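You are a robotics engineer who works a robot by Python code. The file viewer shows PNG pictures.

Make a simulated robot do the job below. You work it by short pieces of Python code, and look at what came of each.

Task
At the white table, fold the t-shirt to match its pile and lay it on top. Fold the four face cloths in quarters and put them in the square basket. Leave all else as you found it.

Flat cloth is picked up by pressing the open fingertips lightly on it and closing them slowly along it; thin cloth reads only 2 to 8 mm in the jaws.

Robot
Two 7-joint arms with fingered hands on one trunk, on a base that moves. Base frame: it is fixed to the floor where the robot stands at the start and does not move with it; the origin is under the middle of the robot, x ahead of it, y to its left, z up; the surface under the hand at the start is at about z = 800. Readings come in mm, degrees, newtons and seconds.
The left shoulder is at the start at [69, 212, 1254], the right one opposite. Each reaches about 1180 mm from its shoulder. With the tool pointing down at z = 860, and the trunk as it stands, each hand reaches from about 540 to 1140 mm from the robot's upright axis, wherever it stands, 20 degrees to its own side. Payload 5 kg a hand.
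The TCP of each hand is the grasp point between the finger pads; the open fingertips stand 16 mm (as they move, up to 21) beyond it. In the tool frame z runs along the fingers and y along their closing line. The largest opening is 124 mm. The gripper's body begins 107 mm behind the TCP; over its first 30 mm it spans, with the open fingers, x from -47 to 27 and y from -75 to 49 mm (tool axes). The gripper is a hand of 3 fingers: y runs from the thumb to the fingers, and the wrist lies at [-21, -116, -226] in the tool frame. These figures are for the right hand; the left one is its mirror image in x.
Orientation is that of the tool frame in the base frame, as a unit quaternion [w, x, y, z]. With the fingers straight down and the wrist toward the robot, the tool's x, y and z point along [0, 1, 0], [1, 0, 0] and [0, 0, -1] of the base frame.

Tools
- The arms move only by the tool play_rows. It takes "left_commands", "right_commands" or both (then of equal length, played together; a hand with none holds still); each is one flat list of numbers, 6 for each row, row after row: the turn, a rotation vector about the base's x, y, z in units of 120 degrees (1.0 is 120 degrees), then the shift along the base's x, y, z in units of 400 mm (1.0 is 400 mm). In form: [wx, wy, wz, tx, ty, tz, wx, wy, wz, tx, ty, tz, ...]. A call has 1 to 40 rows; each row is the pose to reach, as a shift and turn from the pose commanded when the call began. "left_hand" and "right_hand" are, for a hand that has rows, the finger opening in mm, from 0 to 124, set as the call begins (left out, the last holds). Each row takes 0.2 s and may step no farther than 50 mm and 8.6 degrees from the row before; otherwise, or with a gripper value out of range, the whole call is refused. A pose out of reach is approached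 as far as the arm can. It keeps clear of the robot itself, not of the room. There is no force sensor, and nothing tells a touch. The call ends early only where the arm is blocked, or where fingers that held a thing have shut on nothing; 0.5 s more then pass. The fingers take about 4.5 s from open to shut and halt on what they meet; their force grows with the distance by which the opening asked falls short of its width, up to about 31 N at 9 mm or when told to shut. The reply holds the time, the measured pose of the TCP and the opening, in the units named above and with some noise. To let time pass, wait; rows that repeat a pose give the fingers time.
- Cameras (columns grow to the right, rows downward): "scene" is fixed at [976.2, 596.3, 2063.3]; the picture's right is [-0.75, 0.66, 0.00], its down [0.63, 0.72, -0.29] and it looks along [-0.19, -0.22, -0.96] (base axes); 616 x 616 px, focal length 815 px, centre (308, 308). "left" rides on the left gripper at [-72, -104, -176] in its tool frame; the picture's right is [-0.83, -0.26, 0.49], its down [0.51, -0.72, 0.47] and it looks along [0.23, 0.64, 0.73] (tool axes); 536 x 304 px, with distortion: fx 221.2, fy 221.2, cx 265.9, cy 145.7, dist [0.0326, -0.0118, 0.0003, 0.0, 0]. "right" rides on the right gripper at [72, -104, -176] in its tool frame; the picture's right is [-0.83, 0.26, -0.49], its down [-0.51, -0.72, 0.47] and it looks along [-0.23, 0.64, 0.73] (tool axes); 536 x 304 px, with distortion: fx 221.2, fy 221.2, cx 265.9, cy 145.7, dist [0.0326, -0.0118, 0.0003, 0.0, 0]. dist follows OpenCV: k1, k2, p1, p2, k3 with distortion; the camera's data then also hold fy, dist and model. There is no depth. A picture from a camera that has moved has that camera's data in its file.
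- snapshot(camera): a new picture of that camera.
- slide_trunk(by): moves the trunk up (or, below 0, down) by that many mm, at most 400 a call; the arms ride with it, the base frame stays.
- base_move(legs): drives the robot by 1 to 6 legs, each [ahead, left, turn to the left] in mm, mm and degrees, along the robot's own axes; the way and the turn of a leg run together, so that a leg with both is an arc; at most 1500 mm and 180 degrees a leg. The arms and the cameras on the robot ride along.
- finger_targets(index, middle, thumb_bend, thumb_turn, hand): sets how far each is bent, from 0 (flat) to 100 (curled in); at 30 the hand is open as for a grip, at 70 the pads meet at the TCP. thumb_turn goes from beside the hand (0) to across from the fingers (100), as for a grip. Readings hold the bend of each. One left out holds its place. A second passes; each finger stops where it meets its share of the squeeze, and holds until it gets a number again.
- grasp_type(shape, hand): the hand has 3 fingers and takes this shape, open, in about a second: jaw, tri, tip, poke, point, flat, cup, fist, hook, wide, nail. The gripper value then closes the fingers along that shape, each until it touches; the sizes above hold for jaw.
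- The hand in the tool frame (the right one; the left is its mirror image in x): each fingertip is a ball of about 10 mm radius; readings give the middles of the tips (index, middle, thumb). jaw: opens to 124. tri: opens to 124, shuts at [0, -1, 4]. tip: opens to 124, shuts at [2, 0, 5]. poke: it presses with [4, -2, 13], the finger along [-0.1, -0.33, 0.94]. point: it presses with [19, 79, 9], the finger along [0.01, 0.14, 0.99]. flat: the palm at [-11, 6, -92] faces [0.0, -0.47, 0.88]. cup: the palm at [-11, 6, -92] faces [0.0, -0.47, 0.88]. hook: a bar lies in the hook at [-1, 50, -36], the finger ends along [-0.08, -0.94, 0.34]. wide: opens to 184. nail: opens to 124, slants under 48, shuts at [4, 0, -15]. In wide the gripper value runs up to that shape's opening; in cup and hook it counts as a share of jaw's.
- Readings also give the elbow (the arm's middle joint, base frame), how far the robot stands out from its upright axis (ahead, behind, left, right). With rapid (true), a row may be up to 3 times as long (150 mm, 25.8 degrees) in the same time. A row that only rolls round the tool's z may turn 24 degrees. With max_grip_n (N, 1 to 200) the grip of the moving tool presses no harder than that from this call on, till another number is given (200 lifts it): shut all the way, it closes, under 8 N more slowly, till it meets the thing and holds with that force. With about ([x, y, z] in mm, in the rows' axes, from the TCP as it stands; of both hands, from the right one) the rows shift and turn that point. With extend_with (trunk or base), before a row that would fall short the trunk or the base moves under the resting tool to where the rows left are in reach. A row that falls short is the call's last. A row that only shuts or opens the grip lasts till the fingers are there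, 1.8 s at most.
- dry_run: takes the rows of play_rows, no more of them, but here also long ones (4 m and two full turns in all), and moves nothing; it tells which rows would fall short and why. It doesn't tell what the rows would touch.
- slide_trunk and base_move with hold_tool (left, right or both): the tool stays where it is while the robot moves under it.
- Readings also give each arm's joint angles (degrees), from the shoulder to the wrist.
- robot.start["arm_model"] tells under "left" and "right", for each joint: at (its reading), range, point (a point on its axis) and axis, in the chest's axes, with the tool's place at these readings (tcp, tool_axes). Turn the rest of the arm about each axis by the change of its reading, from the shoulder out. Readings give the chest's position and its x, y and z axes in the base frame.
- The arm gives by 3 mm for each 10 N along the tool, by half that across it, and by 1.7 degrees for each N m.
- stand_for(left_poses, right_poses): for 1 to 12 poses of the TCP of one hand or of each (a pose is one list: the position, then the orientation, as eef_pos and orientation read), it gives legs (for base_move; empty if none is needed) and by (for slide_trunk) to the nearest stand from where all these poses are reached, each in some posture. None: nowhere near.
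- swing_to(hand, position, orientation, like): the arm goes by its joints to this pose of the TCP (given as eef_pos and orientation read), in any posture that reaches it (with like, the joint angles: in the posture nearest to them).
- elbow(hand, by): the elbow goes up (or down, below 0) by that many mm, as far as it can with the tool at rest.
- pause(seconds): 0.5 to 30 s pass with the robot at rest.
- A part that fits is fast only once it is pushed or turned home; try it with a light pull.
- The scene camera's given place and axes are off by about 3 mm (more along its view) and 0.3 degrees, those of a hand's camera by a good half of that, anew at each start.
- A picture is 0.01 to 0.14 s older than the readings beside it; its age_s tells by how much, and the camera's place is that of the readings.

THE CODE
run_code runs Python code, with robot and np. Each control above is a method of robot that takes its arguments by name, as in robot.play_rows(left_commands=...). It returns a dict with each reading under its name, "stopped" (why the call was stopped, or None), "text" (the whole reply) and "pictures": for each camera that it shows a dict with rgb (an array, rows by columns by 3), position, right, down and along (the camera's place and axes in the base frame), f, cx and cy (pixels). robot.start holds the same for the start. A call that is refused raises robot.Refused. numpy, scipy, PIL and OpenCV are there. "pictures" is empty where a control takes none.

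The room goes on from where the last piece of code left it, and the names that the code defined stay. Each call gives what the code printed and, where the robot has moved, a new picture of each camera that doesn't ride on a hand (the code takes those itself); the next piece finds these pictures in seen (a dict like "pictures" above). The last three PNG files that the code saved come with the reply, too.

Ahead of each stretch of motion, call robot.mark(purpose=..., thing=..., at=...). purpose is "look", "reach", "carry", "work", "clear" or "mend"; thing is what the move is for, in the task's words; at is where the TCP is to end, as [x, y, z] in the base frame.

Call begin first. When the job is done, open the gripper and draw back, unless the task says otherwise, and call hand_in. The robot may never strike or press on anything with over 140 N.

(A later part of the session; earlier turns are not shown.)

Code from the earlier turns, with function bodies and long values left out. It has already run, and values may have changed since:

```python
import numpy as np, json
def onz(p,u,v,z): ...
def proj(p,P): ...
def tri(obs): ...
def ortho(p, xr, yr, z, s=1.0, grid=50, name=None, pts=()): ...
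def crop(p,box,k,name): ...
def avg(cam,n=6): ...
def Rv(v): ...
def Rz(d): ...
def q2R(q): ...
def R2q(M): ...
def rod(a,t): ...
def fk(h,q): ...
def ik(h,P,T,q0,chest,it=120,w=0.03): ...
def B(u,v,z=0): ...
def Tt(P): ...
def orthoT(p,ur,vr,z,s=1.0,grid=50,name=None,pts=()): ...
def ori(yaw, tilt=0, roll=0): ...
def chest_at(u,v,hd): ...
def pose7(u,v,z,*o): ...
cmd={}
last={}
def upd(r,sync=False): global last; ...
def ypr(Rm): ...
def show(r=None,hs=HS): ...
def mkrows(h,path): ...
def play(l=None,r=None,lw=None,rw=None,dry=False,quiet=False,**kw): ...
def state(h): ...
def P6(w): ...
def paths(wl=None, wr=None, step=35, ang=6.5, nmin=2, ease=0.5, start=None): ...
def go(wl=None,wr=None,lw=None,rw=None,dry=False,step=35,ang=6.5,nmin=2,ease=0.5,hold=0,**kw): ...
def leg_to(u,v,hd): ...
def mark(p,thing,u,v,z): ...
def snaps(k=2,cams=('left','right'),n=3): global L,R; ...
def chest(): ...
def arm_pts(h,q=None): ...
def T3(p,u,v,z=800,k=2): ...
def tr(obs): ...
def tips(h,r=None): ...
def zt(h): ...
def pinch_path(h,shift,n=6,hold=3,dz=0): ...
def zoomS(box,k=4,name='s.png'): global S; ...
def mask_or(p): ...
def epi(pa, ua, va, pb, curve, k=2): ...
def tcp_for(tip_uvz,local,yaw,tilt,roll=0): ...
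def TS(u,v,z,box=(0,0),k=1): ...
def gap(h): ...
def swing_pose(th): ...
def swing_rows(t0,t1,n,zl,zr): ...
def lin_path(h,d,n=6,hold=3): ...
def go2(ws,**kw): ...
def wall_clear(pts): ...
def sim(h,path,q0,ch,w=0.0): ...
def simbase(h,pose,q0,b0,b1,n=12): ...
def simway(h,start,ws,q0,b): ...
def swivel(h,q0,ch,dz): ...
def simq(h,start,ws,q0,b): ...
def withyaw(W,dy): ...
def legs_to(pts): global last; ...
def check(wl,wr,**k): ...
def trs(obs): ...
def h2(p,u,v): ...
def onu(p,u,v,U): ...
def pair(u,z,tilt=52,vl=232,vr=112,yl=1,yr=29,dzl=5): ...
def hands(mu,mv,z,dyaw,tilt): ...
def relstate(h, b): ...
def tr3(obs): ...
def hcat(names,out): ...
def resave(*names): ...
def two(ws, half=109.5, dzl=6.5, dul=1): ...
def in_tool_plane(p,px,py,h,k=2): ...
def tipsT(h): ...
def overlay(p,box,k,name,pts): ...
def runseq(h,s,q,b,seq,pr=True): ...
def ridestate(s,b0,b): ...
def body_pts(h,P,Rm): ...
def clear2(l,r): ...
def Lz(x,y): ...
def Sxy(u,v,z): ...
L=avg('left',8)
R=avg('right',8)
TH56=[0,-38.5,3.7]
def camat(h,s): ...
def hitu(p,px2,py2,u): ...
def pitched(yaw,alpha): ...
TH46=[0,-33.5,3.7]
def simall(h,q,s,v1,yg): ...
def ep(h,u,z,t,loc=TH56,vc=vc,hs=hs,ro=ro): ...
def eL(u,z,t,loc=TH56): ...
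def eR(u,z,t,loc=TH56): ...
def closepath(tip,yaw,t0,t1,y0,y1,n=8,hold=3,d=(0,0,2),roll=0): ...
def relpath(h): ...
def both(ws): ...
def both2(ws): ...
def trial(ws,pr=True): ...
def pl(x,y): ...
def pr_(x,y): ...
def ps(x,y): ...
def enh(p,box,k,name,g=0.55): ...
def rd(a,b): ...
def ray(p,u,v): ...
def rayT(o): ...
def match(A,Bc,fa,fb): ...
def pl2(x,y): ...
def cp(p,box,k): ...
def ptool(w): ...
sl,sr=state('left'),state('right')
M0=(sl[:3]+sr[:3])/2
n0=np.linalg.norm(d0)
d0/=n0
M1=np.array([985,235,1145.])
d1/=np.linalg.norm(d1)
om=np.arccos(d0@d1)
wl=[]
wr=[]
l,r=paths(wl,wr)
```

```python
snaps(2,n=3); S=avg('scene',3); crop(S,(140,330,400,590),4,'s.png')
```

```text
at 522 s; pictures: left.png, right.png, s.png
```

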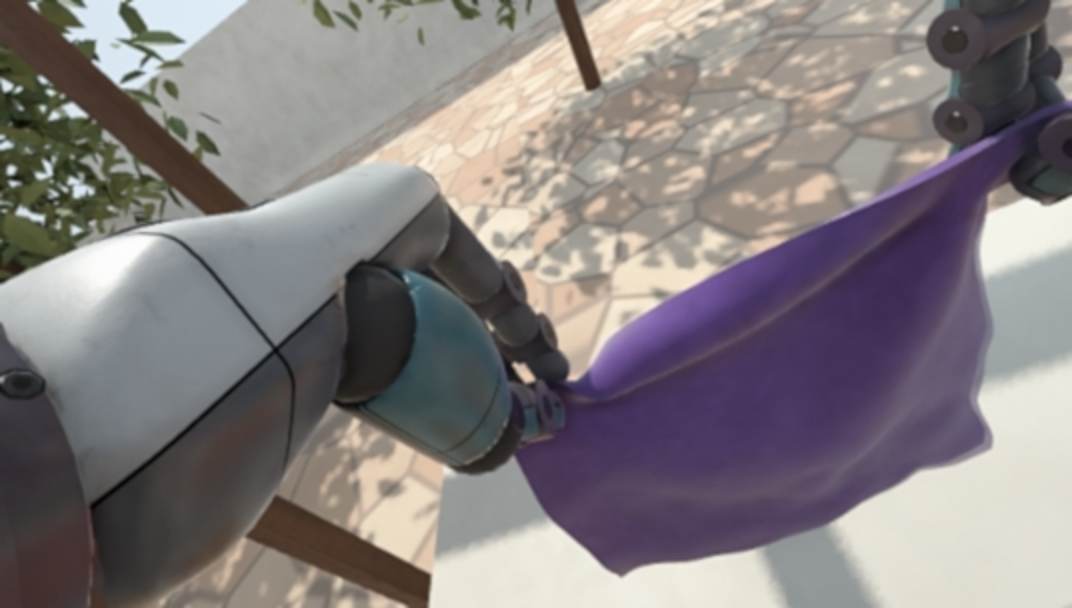

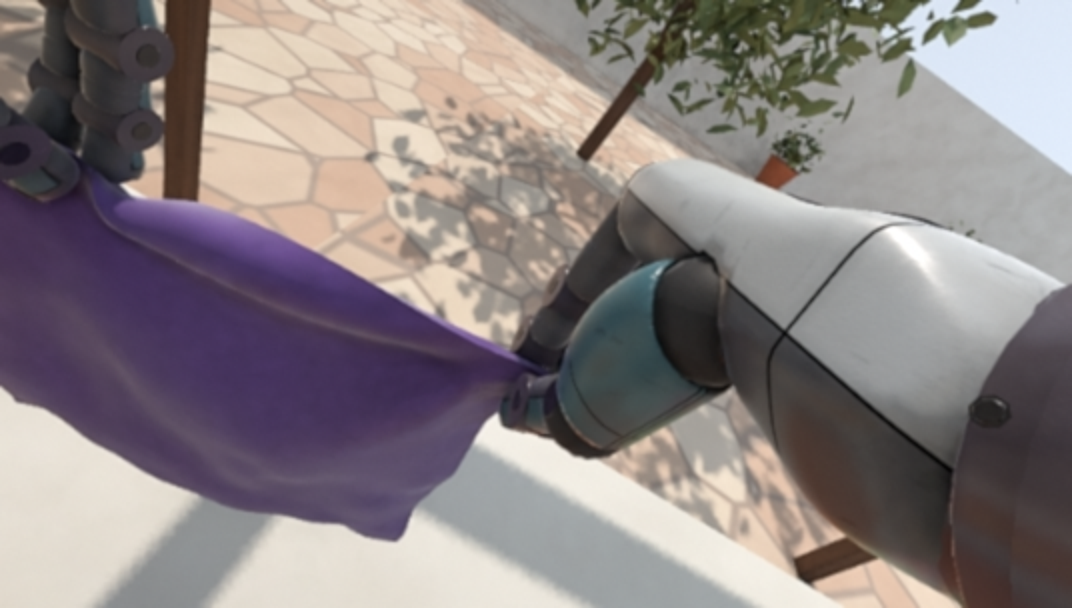

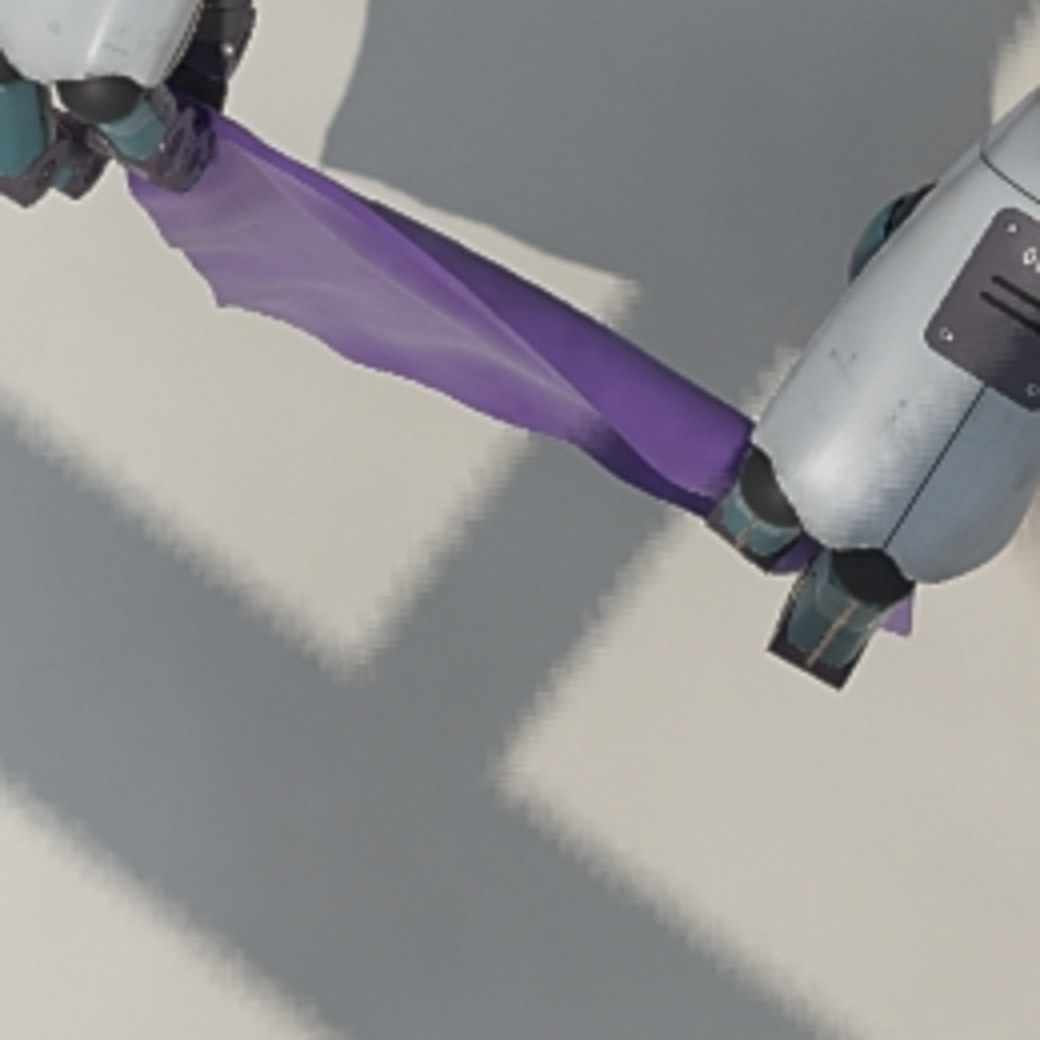

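```python
L4,R4,S4=L,R,S
s4=cp(S4,(140,330),4); l4=cp(L4,(0,0),2); r4=cp(R4,(0,0),2)
for n,o in dict(BR=[s4(220,305),l4(990,445),r4(398,541)],BL=[s4(910,635),l4(621,576)]).items():
    X,e=tri(o); print(n,Tt(X).round(1),e)
b0=(61,162,6.1)
for ub in (-28,-50):
  b=(ub,-100,0)
  sl=relstate('left',b); sr=relstate('right',b); print(b,sl.round(),sr.round())
  for t in (0,-12):
    vm=-100
    for h,s,v in (('left',sl,vm+109),('right',sr,vm-109)):
        q=np.array(last[h+'_joint angles'])
        for ws in ([(720,v,1120,0,6),(560,v,1070,0,t)],[(562,v,1000,0,t)],[(670,v,900,0,0)],[(780,v,830,0,-10)]):
            q,info=simq(h,s,ws,q,b); s=np.r_[ws[-1],0]; print('  ',h,ws[-1],q.round().tolist(),info)
```

```text
BR [1010.3  116.3  882.2] [2.8, 9.4, 7.4]
BL [965.  388.  923.6] [1.9, 1.9]
(-28, -100, 0) [ 898.  -16. 1148.   -0.   14.   -4.] [ 898. -234. 1142.   -0.   14.    4.]
   left (560, 9, 1070, 0, 0) [146.0, 48.0, -116.0, 136.0, 63.0, -73.0, 94.0] {'err': 0.0, 'wall': 182, 'j4': 136, 'j6': (-72, -54), 'j2': 34, 'elb': [350.0, 448.0, 1410.0]}
   left (562, 9, 1000, 0, 0) [139.0, 47.0, -120.0, 136.0, 53.0, -71.0, 98.0] {'err': 0.0, 'wall': 191, 'j4': 136, 'j6': (-71, -71), 'j2': 46, 'elb': [373.0, 441.0, 1374.0]}
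   left (670, 9, 900, 0, 0) [129.0, 41.0, -123.0, 118.0, 45.0, -61.0, 95.0] {'err': 0.0, 'wall': 211, 'j4': 132, 'j6': (-69, -60), 'j2': 40, 'elb': [419.0, 405.0, 1320.0]}
   left (780, 9, 830, 0, -10) [123.0, 31.0, -123.0, 92.0, 66.0, -49.0, 75.0] {'err': 0.0, 'wall': 272, 'j4': 113, 'j6': (-58, -49), 'j2': 31, 'elb': [467.0, 336.0, 1287.0]}
   right (560, -209, 1070, 0, 0) [149.0, 47.0, -120.0, 136.0, 63.0, -70.0, 94.0] {'err': 0.0, 'wall': 876, 'j4': 136, 'j6': (-70, -50), 'j2': 37, 'elb': [343.0, -641.0, 1428.0]}
   right (562, -209, 1000, 0, 0) [142.0, 46.0, -124.0, 136.0, 53.0, -69.0, 100.0] {'err': 0.0, 'wall': 876, 'j4': 136, 'j6': (-69, -68), 'j2': 46, 'elb': [369.0, -633.0, 1392.0]}
   right (670, -209, 900, 0, 0) [131.0, 40.0, -126.0, 119.0, 46.0, -59.0, 97.0] {'err': 0.0, 'wall': 883, 'j4': 132, 'j6': (-66, -58), 'j2': 40, 'elb': [419.0, -596.0, 1336.0]}
   right (780, -209, 830, 0, -10) [125.0, 30.0, -127.0, 92.0, 67.0, -47.0, 76.0] {'err': 0.0, 'wall': 922, 'j4': 113, 'j6': (-55, -46), 'j2': 30, 'elb': [469.0, -526.0, 1303.0]}
   left (560, 9, 1070, 0, -12) [145.0, 47.0, -115.0, 129.0, 79.0, -71.0, 84.0] {'err': 0.0, 'wall': 193, 'j4': 129, 'j6': (-71, -53), 'j2': 34, 'elb': [357.0, 440.0, 1414.0]}
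   left (562, 9, 1000, 0, -12) [140.0, 46.0, -119.0, 129.0, 70.0, -68.0, 88.0] {'err': 0.0, 'wall': 200, 'j4': 129, 'j6': (-69, -68), 'j2': 45, 'elb': [377.0, 434.0, 1382.0]}
   left (670, 9, 900, 0, 0) [129.0, 41.0, -122.0, 118.0, 45.0, -61.0, 95.0] {'err': 0.0, 'wall': 218, 'j4': 127, 'j6': (-66, -61), 'j2': 41, 'elb': [419.0, 406.0, 1318.0]}
   left (780, 9, 830, 0, -10) [123.0, 31.0, -123.0, 92.0, 65.0, -49.0, 75.0] {'err': 0.0, 'wall': 272, 'j4': 113, 'j6': (-58, -49), 'j2': 31, 'elb': [467.0, 337.0, 1286.0]}
   right (560, -209, 1070, 0, -12) [149.0, 46.0, -119.0, 129.0, 79.0, -69.0, 84.0] {'err': 0.0, 'wall': 890, 'j4': 129, 'j6': (-68, -50), 'j2': 37, 'elb': [350.0, -633.0, 1432.0]}
   right (562, -209, 1000, 0, -12) [143.0, 45.0, -122.0, 129.0, 70.0, -66.0, 88.0] {'err': 0.0, 'wall': 890, 'j4': 129, 'j6': (-67, -65), 'j2': 45, 'elb': [372.0, -626.0, 1401.0]}
   right (670, -209, 900, 0, 0) [131.0, 40.0, -126.0, 119.0, 46.0, -59.0, 97.0] {'err': 0.0, 'wall': 894, 'j4': 127, 'j6': (-64, -59), 'j2': 40, 'elb': [419.0, -597.0, 1334.0]}
   right (780, -209, 830, 0, -10) [125.0, 30.0, -127.0, 92.0, 67.0, -47.0, 76.0] {'err': 0.0, 'wall': 922, 'j4': 113, 'j6': (-56, -47), 'j2': 30, 'elb': [468.0, -527.0, 1301.0]}
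(-50, -100, 0) [ 876.  -16. 1148.   -0.   14.   -4.] [ 876. -234. 1142.   -0.   14.    4.]
   left (560, 9, 1070, 0, 0) [145.0, 47.0, -116.0, 133.0, 63.0, -71.0, 92.0] {'err': 0.0, 'wall': 176, 'j4': 133, 'j6': (-71, -53), 'j2': 34, 'elb': [333.0, 444.0, 1409.0]}
   left (562, 9, 1000, 0, 0) [139.0, 46.0, -120.0, 133.0, 53.0, -70.0, 96.0] {'err': 0.0, 'wall': 184, 'j4': 133, 'j6': (-70, -69), 'j2': 46, 'elb': [355.0, 438.0, 1374.0]}
   left (670, 9, 900, 0, 0) [129.0, 40.0, -122.0, 115.0, 47.0, -59.0, 93.0] {'err': 0.0, 'wall': 204, 'j4': 129, 'j6': (-67, -59), 'j2': 40, 'elb': [402.0, 399.0, 1319.0]}
   left (780, 9, 830, 0, -10) [122.0, 30.0, -123.0, 88.0, 68.0, -48.0, 72.0] {'err': 0.0, 'wall': 268, 'j4': 110, 'j6': (-56, -48), 'j2': 29, 'elb': [451.0, 326.0, 1283.0]}
   right (560, -209, 1070, 0, 0) [148.0, 47.0, -120.0, 133.0, 63.0, -69.0, 92.0] {'err': 0.0, 'wall': 876, 'j4': 133, 'j6': (-68, -50), 'j2': 37, 'elb': [326.0, -637.0, 1427.0]}
   right (562, -209, 1000, 0, 0) [142.0, 46.0, -124.0, 133.0, 54.0, -67.0, 98.0] {'err': 0.0, 'wall': 876, 'j4': 133, 'j6': (-67, -67), 'j2': 45, 'elb': [351.0, -630.0, 1392.0]}
   right (670, -209, 900, 0, 0) [131.0, 39.0, -126.0, 115.0, 47.0, -57.0, 95.0] {'err': 0.0, 'wall': 883, 'j4': 129, 'j6': (-65, -57), 'j2': 39, 'elb': [402.0, -590.0, 1335.0]}
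   right (780, -209, 830, 0, -10) [125.0, 29.0, -126.0, 88.0, 70.0, -46.0, 73.0] {'err': 0.0, 'wall': 922, 'j4': 110, 'j6': (-54, -45), 'j2': 28, 'elb': [452.0, -516.0, 1298.0]}
   left (560, 9, 1070, 0, -12) [145.0, 46.0, -115.0, 126.0, 79.0, -71.0, 81.0] {'err': 0.0, 'wall': 189, 'j4': 125, 'j6': (-70, -53), 'j2': 34, 'elb': [341.0, 435.0, 1413.0]}
   left (562, 9, 1000, 0, -12) [139.0, 45.0, -118.0, 126.0, 71.0, -67.0, 86.0] {'err': 0.0, 'wall': 195, 'j4': 126, 'j6': (-68, -67), 'j2': 44, 'elb': [360.0, 429.0, 1382.0]}
   left (670, 9, 900, 0, 0) [128.0, 40.0, -122.0, 115.0, 47.0, -60.0, 93.0] {'err': 0.0, 'wall': 212, 'j4': 124, 'j6': (-65, -59), 'j2': 40, 'elb': [402.0, 400.0, 1317.0]}
   left (780, 9, 830, 0, -10) [122.0, 30.0, -122.0, 88.0, 68.0, -49.0, 72.0] {'err': 0.0, 'wall': 267, 'j4': 110, 'j6': (-56, -48), 'j2': 29, 'elb': [451.0, 327.0, 1282.0]}
   right (560, -209, 1070, 0, -12) [148.0, 45.0, -119.0, 126.0, 80.0, -68.0, 81.0] {'err': 0.0, 'wall': 890, 'j4': 125, 'j6': (-67, -49), 'j2': 37, 'elb': [334.0, -627.0, 1431.0]}
   right (562, -209, 1000, 0, -12) [143.0, 44.0, -122.0, 126.0, 71.0, -65.0, 86.0] {'err': 0.0, 'wall': 890, 'j4': 126, 'j6': (-66, -64), 'j2': 44, 'elb': [355.0, -621.0, 1400.0]}
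   right (670, -209, 900, 0, 0) [131.0, 39.0, -125.0, 115.0, 47.0, -57.0, 95.0] {'err': 0.0, 'wall': 894, 'j4': 124, 'j6': (-62, -57), 'j2': 39, 'elb': [402.0, -591.0, 1334.0]}
   right (780, -209, 830, 0, -10) [124.0, 29.0, -126.0, 88.0, 69.0, -46.0, 73.0] {'err': 0.0, 'wall': 922, 'j4': 110, 'j6': (-54, -46), 'j2': 29, 'elb': [452.0, -517.0, 1296.0]}
at 522 s; pictures: none, as the robot has not moved
```

```python
b=(-28,-130,0)
s=relstate('right',b); mark('carry','face cloth',*s[:3])
upd(robot.base_move(legs=[leg_to(*b)]),True); show(); print(gap('left'),gap('right'))
```

```text
t 525.7 stopped None robot [ -30. -131.] -0.4 chest z 1260.0
  left [ 898.1  -49.6 1147.6] [-0.3 14.2 -4.1] err [0. 0. 0.] w 0.0 bend [70.0, 70.0, 69.0, 100.0] 
     tips [[-9.4, 6.9, 4.8], [15.4, 6.6, 4.9], [0.8, -11.9, 2.7]] q [ 138.   33. -112.   90.   61.  -52.   73.]
  right [ 896.5 -267.8 1141.3] [-0.5 14.   4.1] err [0. 0. 0.] w 0.0 bend [70.0, 70.0, 69.0, 100.0] 
     tips [[8.4, 3.7, 5.5], [-14.8, 6.6, 6.2], [1.1, -15.2, 4.3]] q [ 141.   36. -117.   91.   63.  -47.   72.]
[21.5 23.7] [20.3 27. ]
at 526 s; pictures: scene
```

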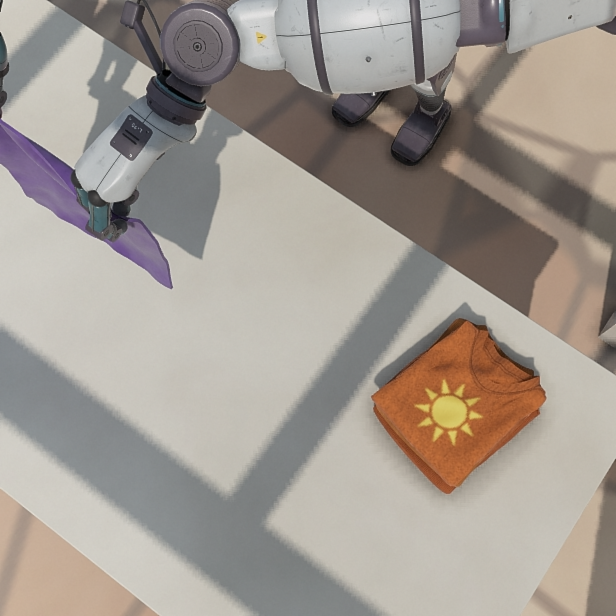

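```python
snaps(2,n=3); S=avg('scene',3); crop(S,(0,130,280,410),4,'s.png'); L4,R4,S4=L,R,S
```

```text
at 528 s; pictures: left.png, right.png, s.png
```

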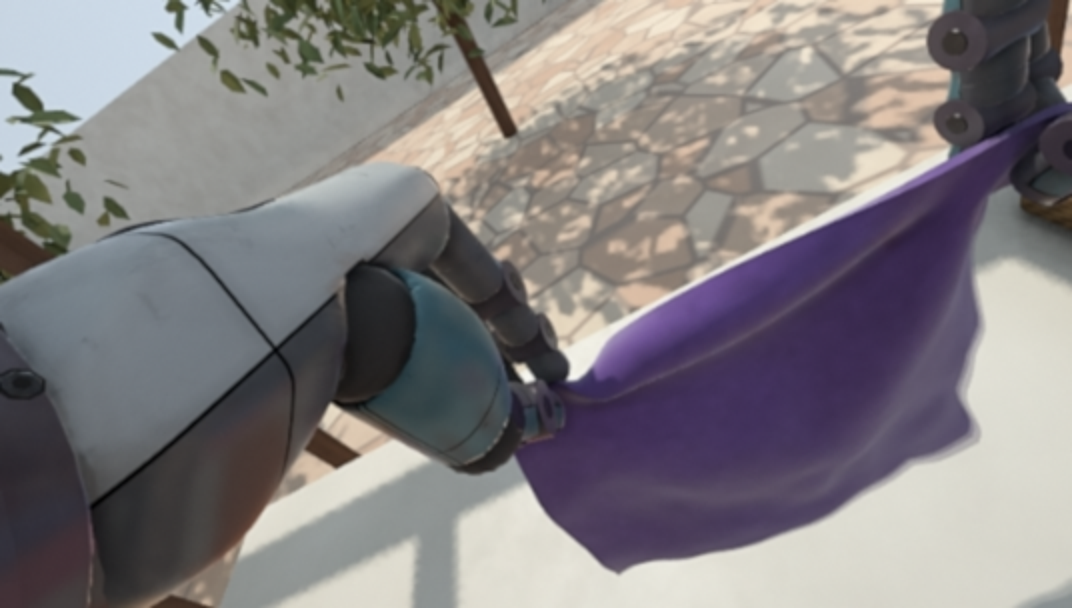

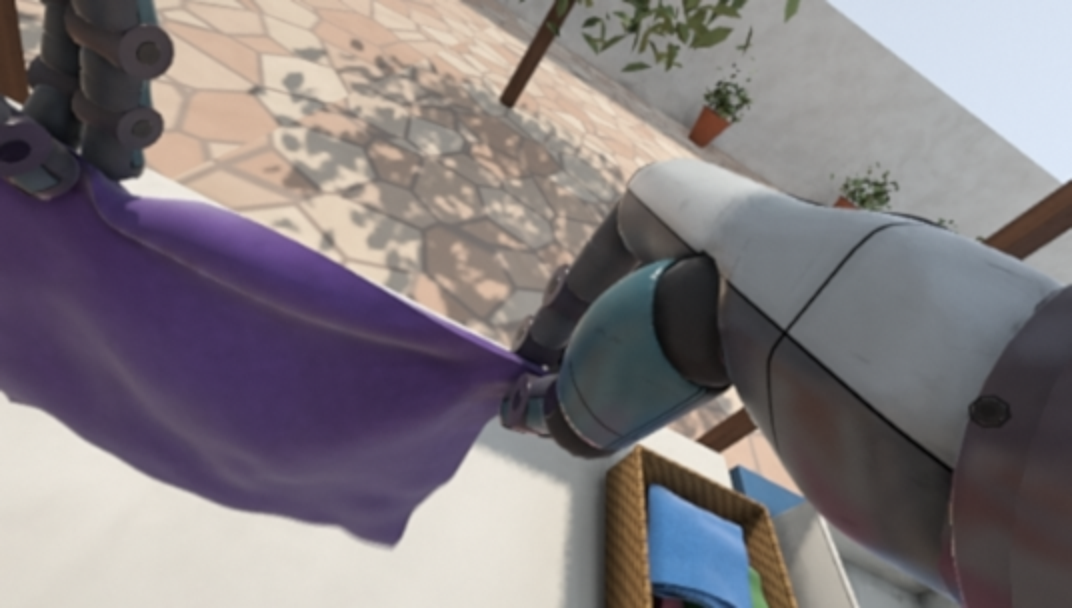

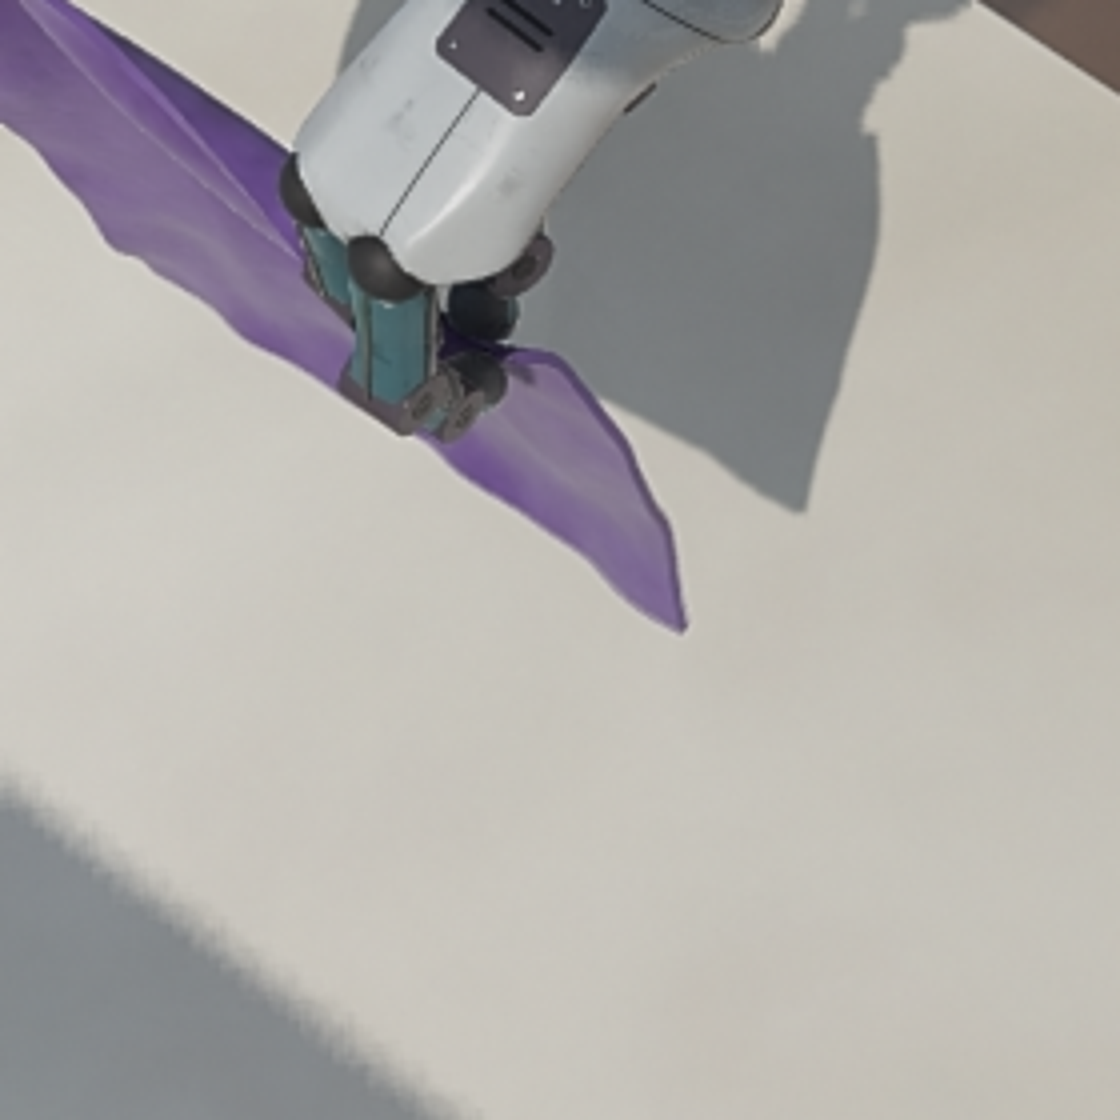

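```python
vl_,vr_=-31,-248
wl=[(720,-38,1115,0,6,-3),(575,vl_,1075,0,-4,0),(538,vl_,1025,0,-6,0),(542,vl_,962,0,-6,0),(625,vl_,895,0,-4,0),(705,vl_,848,0,-3,0),(748,vl_,830,0,-2,0)]
wr=[(720,-255,1122,0,6,3),(575,vr_,1092,0,-4,2),(538,vr_,1042,0,-6,2),(542,vr_,978,0,-8,2),(637,vr_+1,903,0,-15,2),(724,vr_+1,850,0,-22,2),(770,vr_+1,830,0,-26,2)]
check(wl,wr,step=30); l,r=paths(wl,wr,step=30); print(clear2(l,r),[round(np.linalg.norm(a[0]-b[0])) for a,b in zip(l,r)])
d=go(wl,wr,dry=True,step=30)
```

```text
left 26 err 0.0 wall 222 j4 136.0 q [ 123.   35. -123.  102.   48.  -53.   90.] elb [ 453.  327. 1279.]
right 26 err 0.0 wall 922 j4 136.0 q [ 122.   28. -121.   80.   92.  -55.   53.] elb [ 471. -544. 1278.]
cams 82
22 [218, 218, 218, 218, 217, 217, 217, 217, 217, 217, 217, 218, 218, 218, 218, 218, 217, 217, 216, 217, 217, 217, 217, 217, 217, 217]
every row is in reach
left fingertips at the last pose, as now bent (base frame): [[746.0, 123.0, 825.0], [740.0, 147.0, 825.0], [725.0, 129.0, 828.0]]
right fingertips at the last pose, as now bent (base frame): [[805.0, -67.0, 824.0], [811.0, -89.0, 822.0], [790.0, -78.0, 833.0]]
at 528 s; pictures: scene
```

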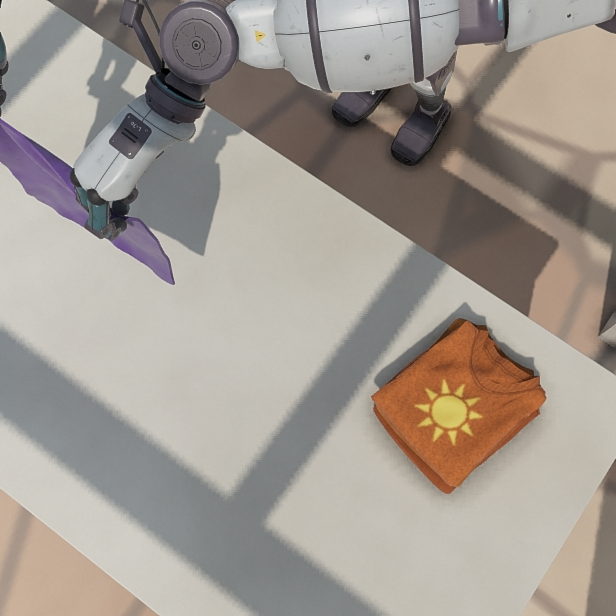

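```python
wl=[w[:5]+(-2,) for w in wl]; wr=[w[:5]+(4,) for w in wr]
l,r=paths(wl,wr,step=28); print(clear2(l,r),len(l))
mark('work','face cloth',*wr[-1][:3])
go(wl,wr,step=28,ease=0.7)
print(gap('left'),gap('right'))
snaps(2,n=3); S=avg('scene',3); orthoT(S,(500,900),(-340,60),802,2.5,20,'o.png')
```

```text
32 28
t 534.6 stopped None robot [ -30. -131.] -0.4 chest z 1261.4
  left [747.4 -32.7 830.7] [-0.2 -1.9 -2. ] err [-0.6 -1.7  0.7] w 0.0 bend [70.0, 70.0, 69.0, 100.0] 
     tips [[-9.4, 6.9, 4.8], [15.2, 6.8, 5.9], [-0.3, -11.0, 2.7]] q [ 122.   36. -122.  102.   48.  -51.   90.]
  right [ 769.2 -248.1  830. ] [  0.3 -26.    4.5] err [-0.8 -1.1  0. ] w 0.0 bend [70.0, 71.0, 69.0, 100.0] 
     tips [[8.3, 3.9, 4.4], [-14.2, 6.6, 5.1], [0.3, -15.1, 4.1]] q [ 121.   29. -120.   80.   93.  -54.   53.]
[20.2 23.8] [20.6 26.1]
at 536 s; pictures: scene, left.png, right.png, o.png
```

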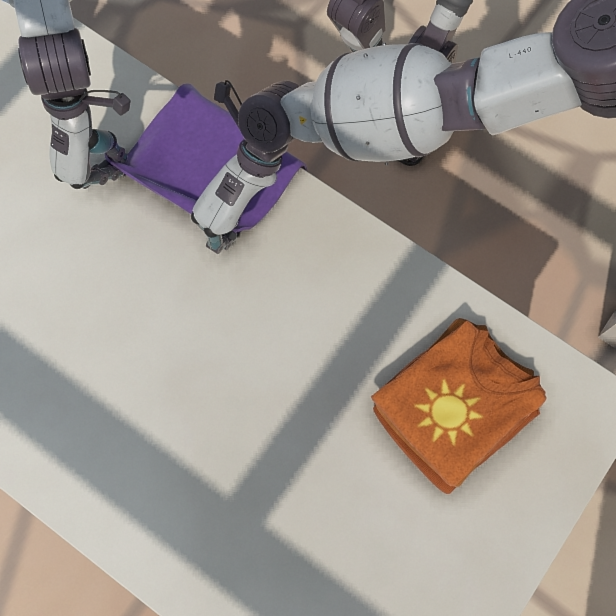

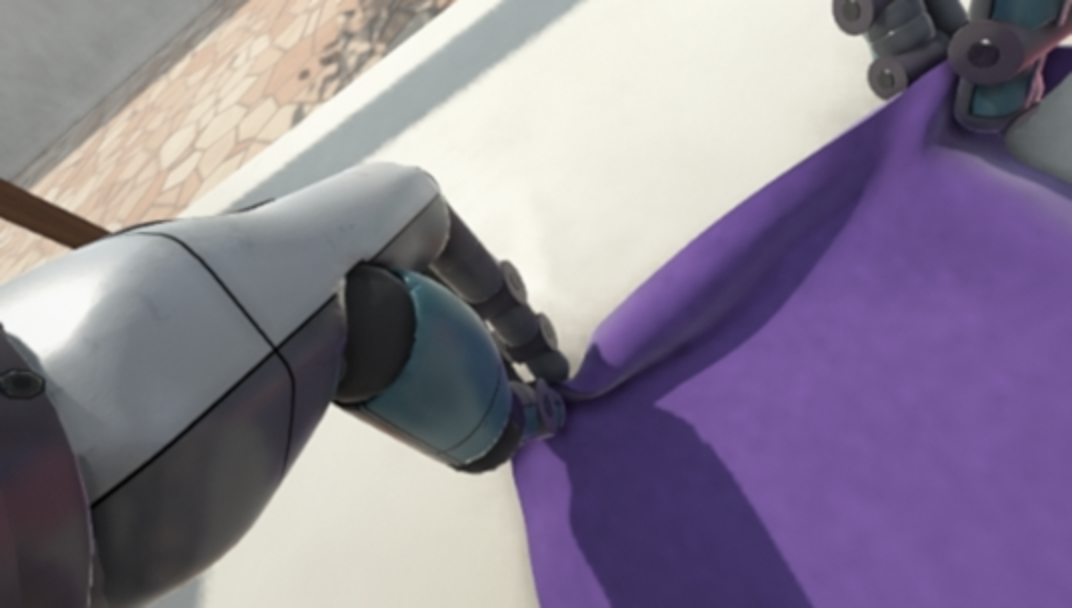

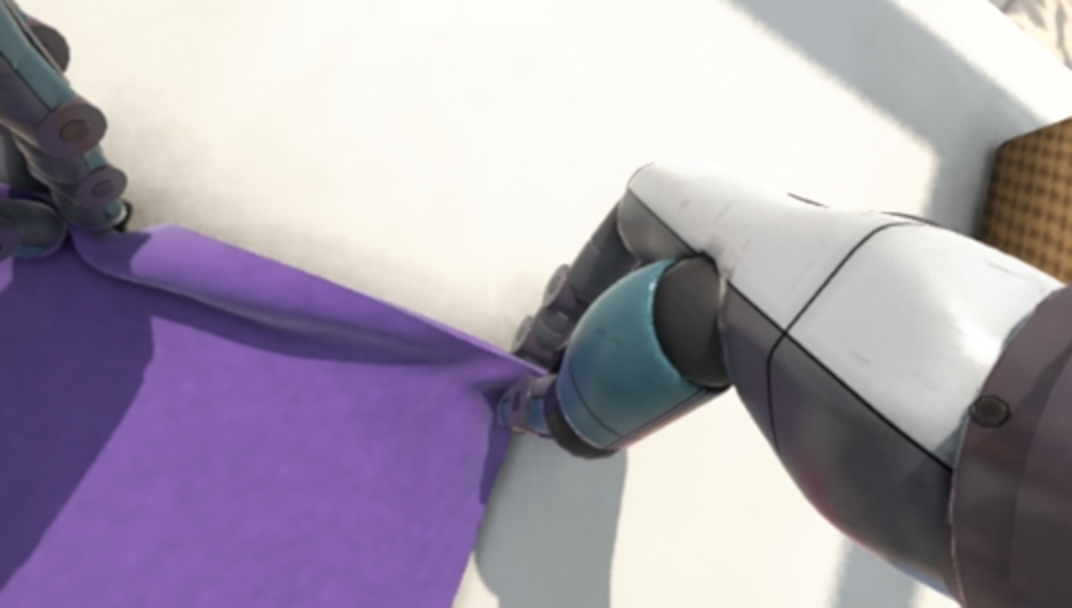

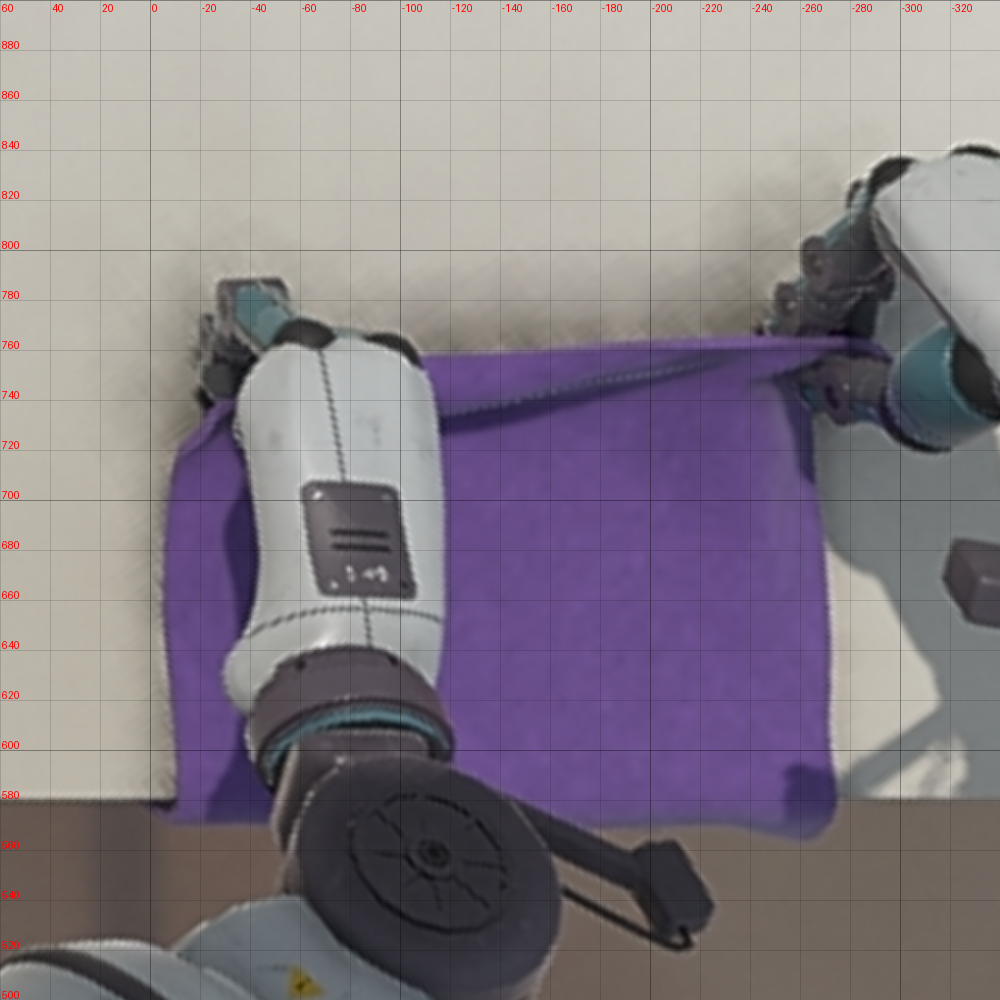

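```python
go([(766,-31,826,0,-2,-2)],[(789,-247,824,0,-30,4)],step=12,ease=1.0,quiet=True)
mark('clear','face cloth',805,-247,830)
sl,sr=state('left'),state('right')
l=[P6(sl+np.r_[du,0,dz,0,0,0]) for du,dz in ((1,0.5),(3,1),(6,2),(9,3),(11,4),(12,5))]
r=relpath('right')
play(l,r,lw=44,rw=40)
snaps(2,n=2)
```

```text
t 538.2 stopped None robot [ -30. -131.] -0.4 chest z 1260.1
  left [777.7 -32.9 831. ] [-0.2 -1.9 -2. ] err [-0.3 -1.9  0. ] w 44.0 bend [55.0, 56.0, 56.0, 100.0] 
     tips [[-8.3, 31.9, 4.5], [15.5, 32.3, 4.8], [0.0, -32.9, 4.7]] q [ 122.   34. -122.   97.   51.  -49.   87.]
  right [ 800.2 -247.9  830.1] [  0.1 -30.2   4.3] err [-0.8 -0.9  0.1] w 40.5 bend [57.0, 57.0, 57.0, 100.0] 
     tips [[8.0, 30.3, 4.8], [-15.8, 29.9, 5.0], [0.3, -31.1, 3.5]] q [ 119.   25. -118.   70.  100.  -59.   44.]
at 538 s; pictures: scene, left.png, right.png
```

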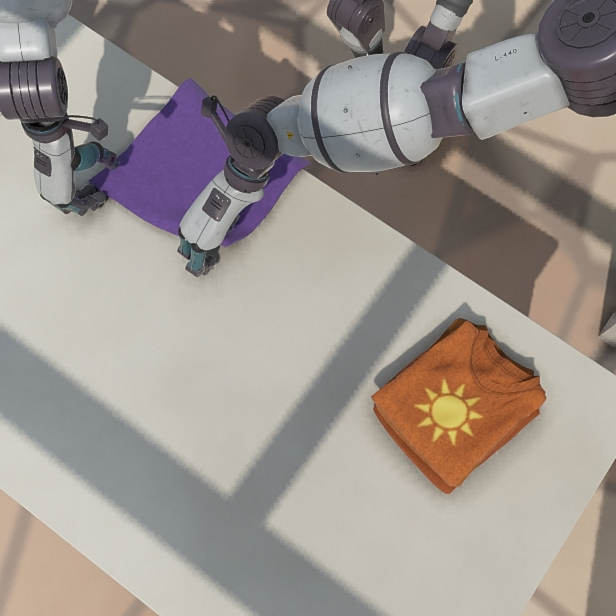

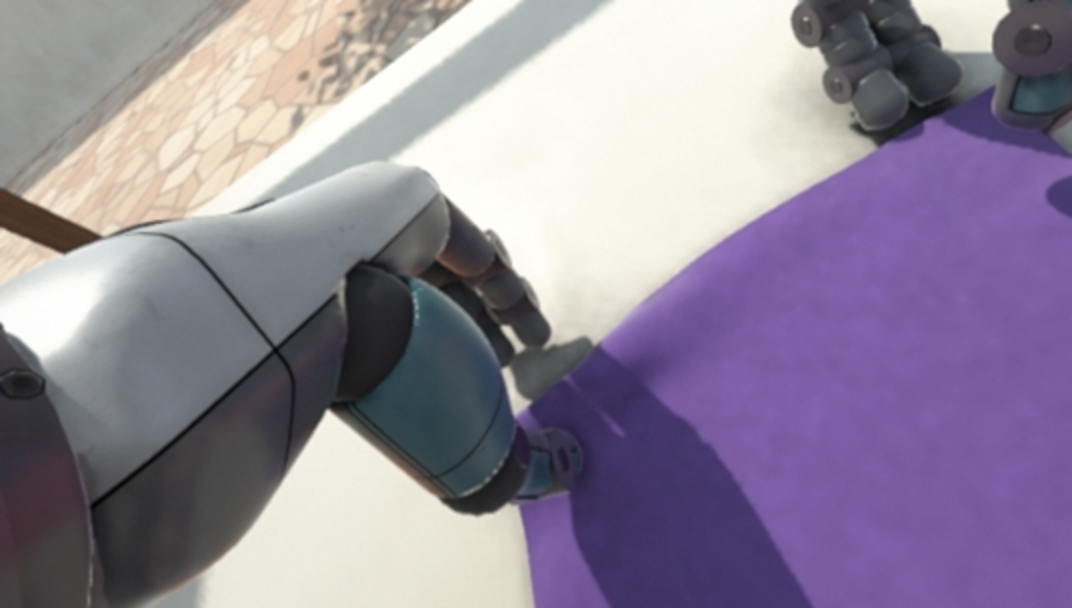

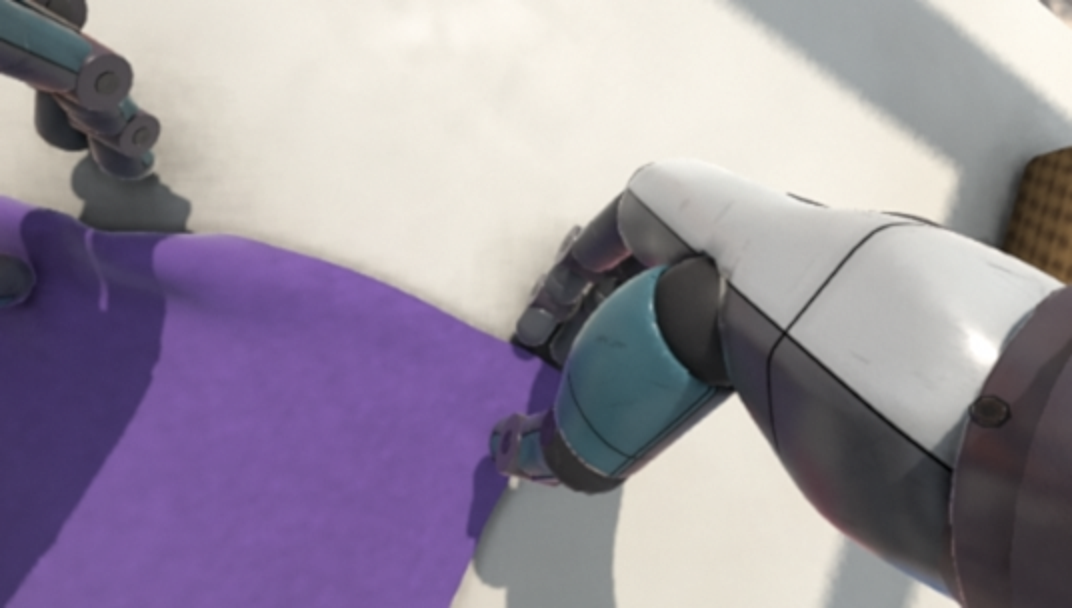

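```python
snaps(2,n=5); S=avg('scene',5)
orthoT(S,(520,880),(-320,40),802,2.5,20,'o1.png'); orthoT(L,(620,880),(-320,40),807,2.5,20,'o2.png'); orthoT(R,(620,880),(-320,40),801,2.5,20,'o3.png')
print(tipsT('left').round(),tipsT('right').round())
```

```text
[[809. -41. 826.]
 [810. -18. 825.]
 [745. -33. 827.]] [[ 824. -240.  811.]
 [ 823. -263.  810.]
 [ 772. -247.  843.]]
at 538 s; pictures: o1.png, o2.png, o3.png
```

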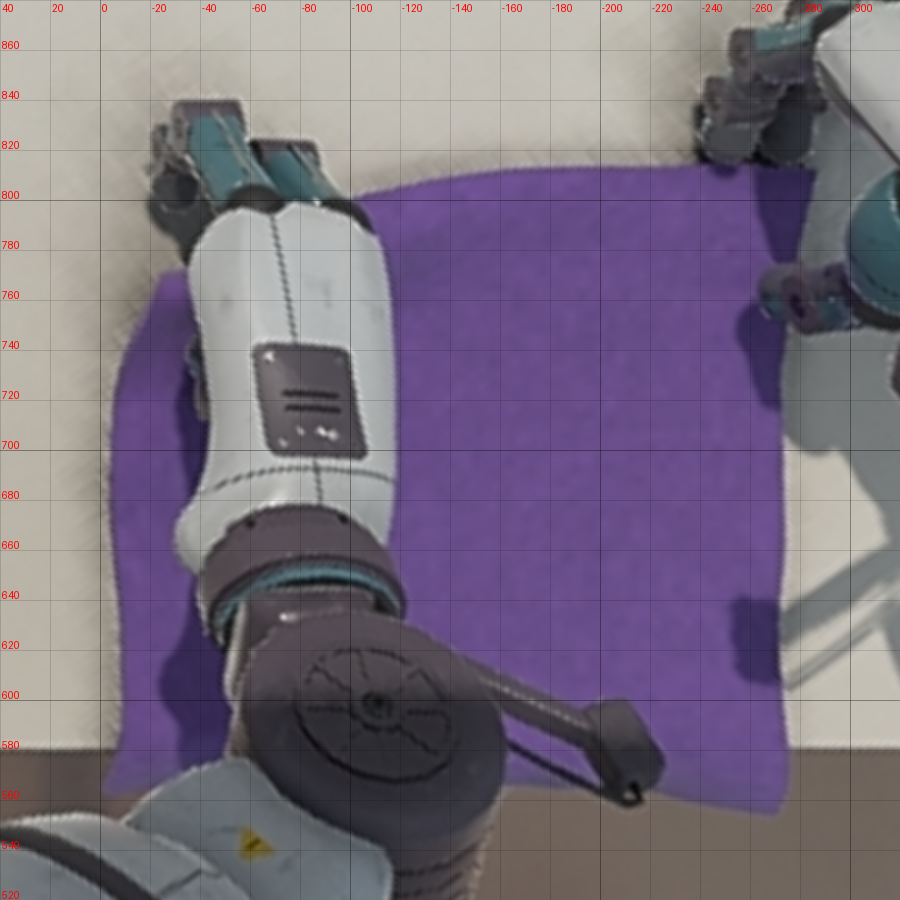

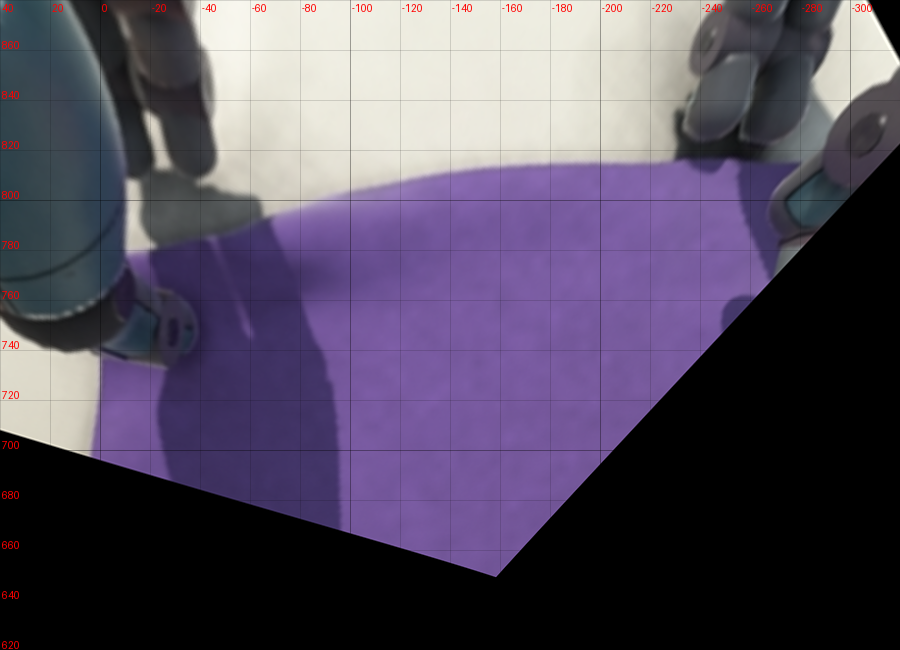

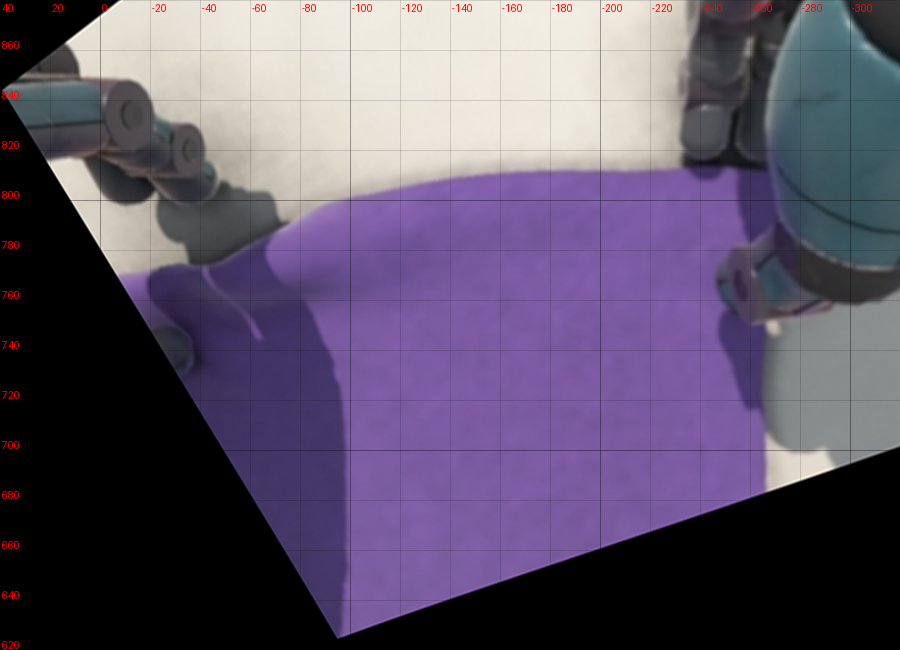

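```python
print(TH56,TH46)
vl,vr=-24,-242
def thumbs(u,z,t,loc=None):
    loc=TH56 if loc is None else loc
    return tcp_for((u,vl,z),loc,0,t,0),tcp_for((u-1,vr,z-6.5),loc,0,t,0)
a,b_=thumbs(520,772,56)
wl=[(772,-31,862,0,2,-1),(690,-27,880,0,13,0),(600,vl,868,0,26,0),(546,vl,858,0,46,0),(514,vl,834,0,55,0),a]
wr=[(800,-247,858,0,-20,3),(705,-244,878,0,4,1),(599,vr,862,0,26,0),(545,vr,852,0,46,0),(513,vr,828,0,55,0),b_]
print(np.round(a),np.round(b_))
check(wl,wr); l,r=paths(wl,wr); print(clear2(l,r)); d=go(wl,wr,dry=True)
```

```text
[0, -38.5, 3.7] [0, -33.5, 3.7]
[538. -24. 806.   0.  56.   0.] [ 537. -242.  799.    0.   56.    0.]
left 15 err 0.0 wall 265 j4 135.0 q [  95.   37. -135.  125.  -46. -110.  121.] elb [ 402.  348. 1082.]
right 15 err 0.0 wall 878 j4 134.0 q [  95.   36. -137.  124.  -46. -110.  122.] elb [ 400. -607. 1084.]
cams 74
14
every row is in reach
left fingertips at the last pose, as now bent (base frame): [[554.0, 89.0, 830.0], [549.0, 112.0, 830.0], [516.0, 89.0, 777.0]]
right fingertips at the last pose, as now bent (base frame): [[595.0, -109.0, 822.0], [601.0, -132.0, 822.0], [563.0, -124.0, 772.0]]
at 538 s; pictures: scene
```

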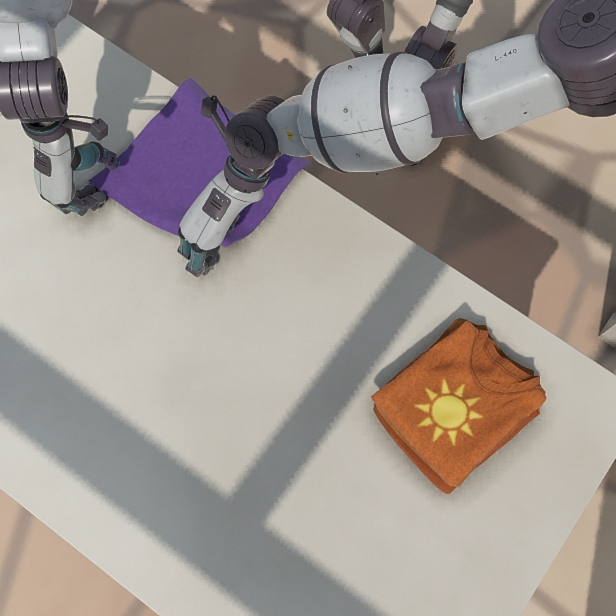

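```python
mark('reach','face cloth',*b_[:3])
go(wl,wr,lw=56,rw=56,ease=0.8)
snaps(2,n=4); S=avg('scene',3); print(tipsT('left').round(),tipsT('right').round())
orthoT(S,(520,880),(-320,40),802,2.5,20,'o1.png')
```

```text
t 541.8 stopped None robot [ -30. -131.] -0.4 chest z 1260.2
  left [538.4 -25.3 806.2] [ 0.  56.   0.1] err [-0.1 -1.3  0.2] w 53.9 bend [52.0, 52.0, 54.0, 100.0] 
     tips [[-7.6, 38.4, 5.4], [15.5, 37.7, 5.1], [1.0, -39.9, 4.5]] q [  78.   46. -115.  125.  -56.  -98.  110.]
  right [ 536.9 -244.   799.6] [ 0.4 55.9 -0.5] err [-0.5 -2.   0.1] w 53.5 bend [52.0, 52.0, 54.0, 100.0] 
     tips [[7.6, 38.6, 4.8], [-15.7, 38.0, 4.7], [0.0, -38.3, 4.0]] q [  78.   46. -115.  124.  -56.  -96.  111.]
[[564. -33. 835.]
 [564. -10. 835.]
 [520. -24. 771.]] [[ 563. -236.  829.]
 [ 562. -260.  829.]
 [ 519. -244.  766.]]
at 542 s; pictures: scene, left.png, right.png, o1.png
```

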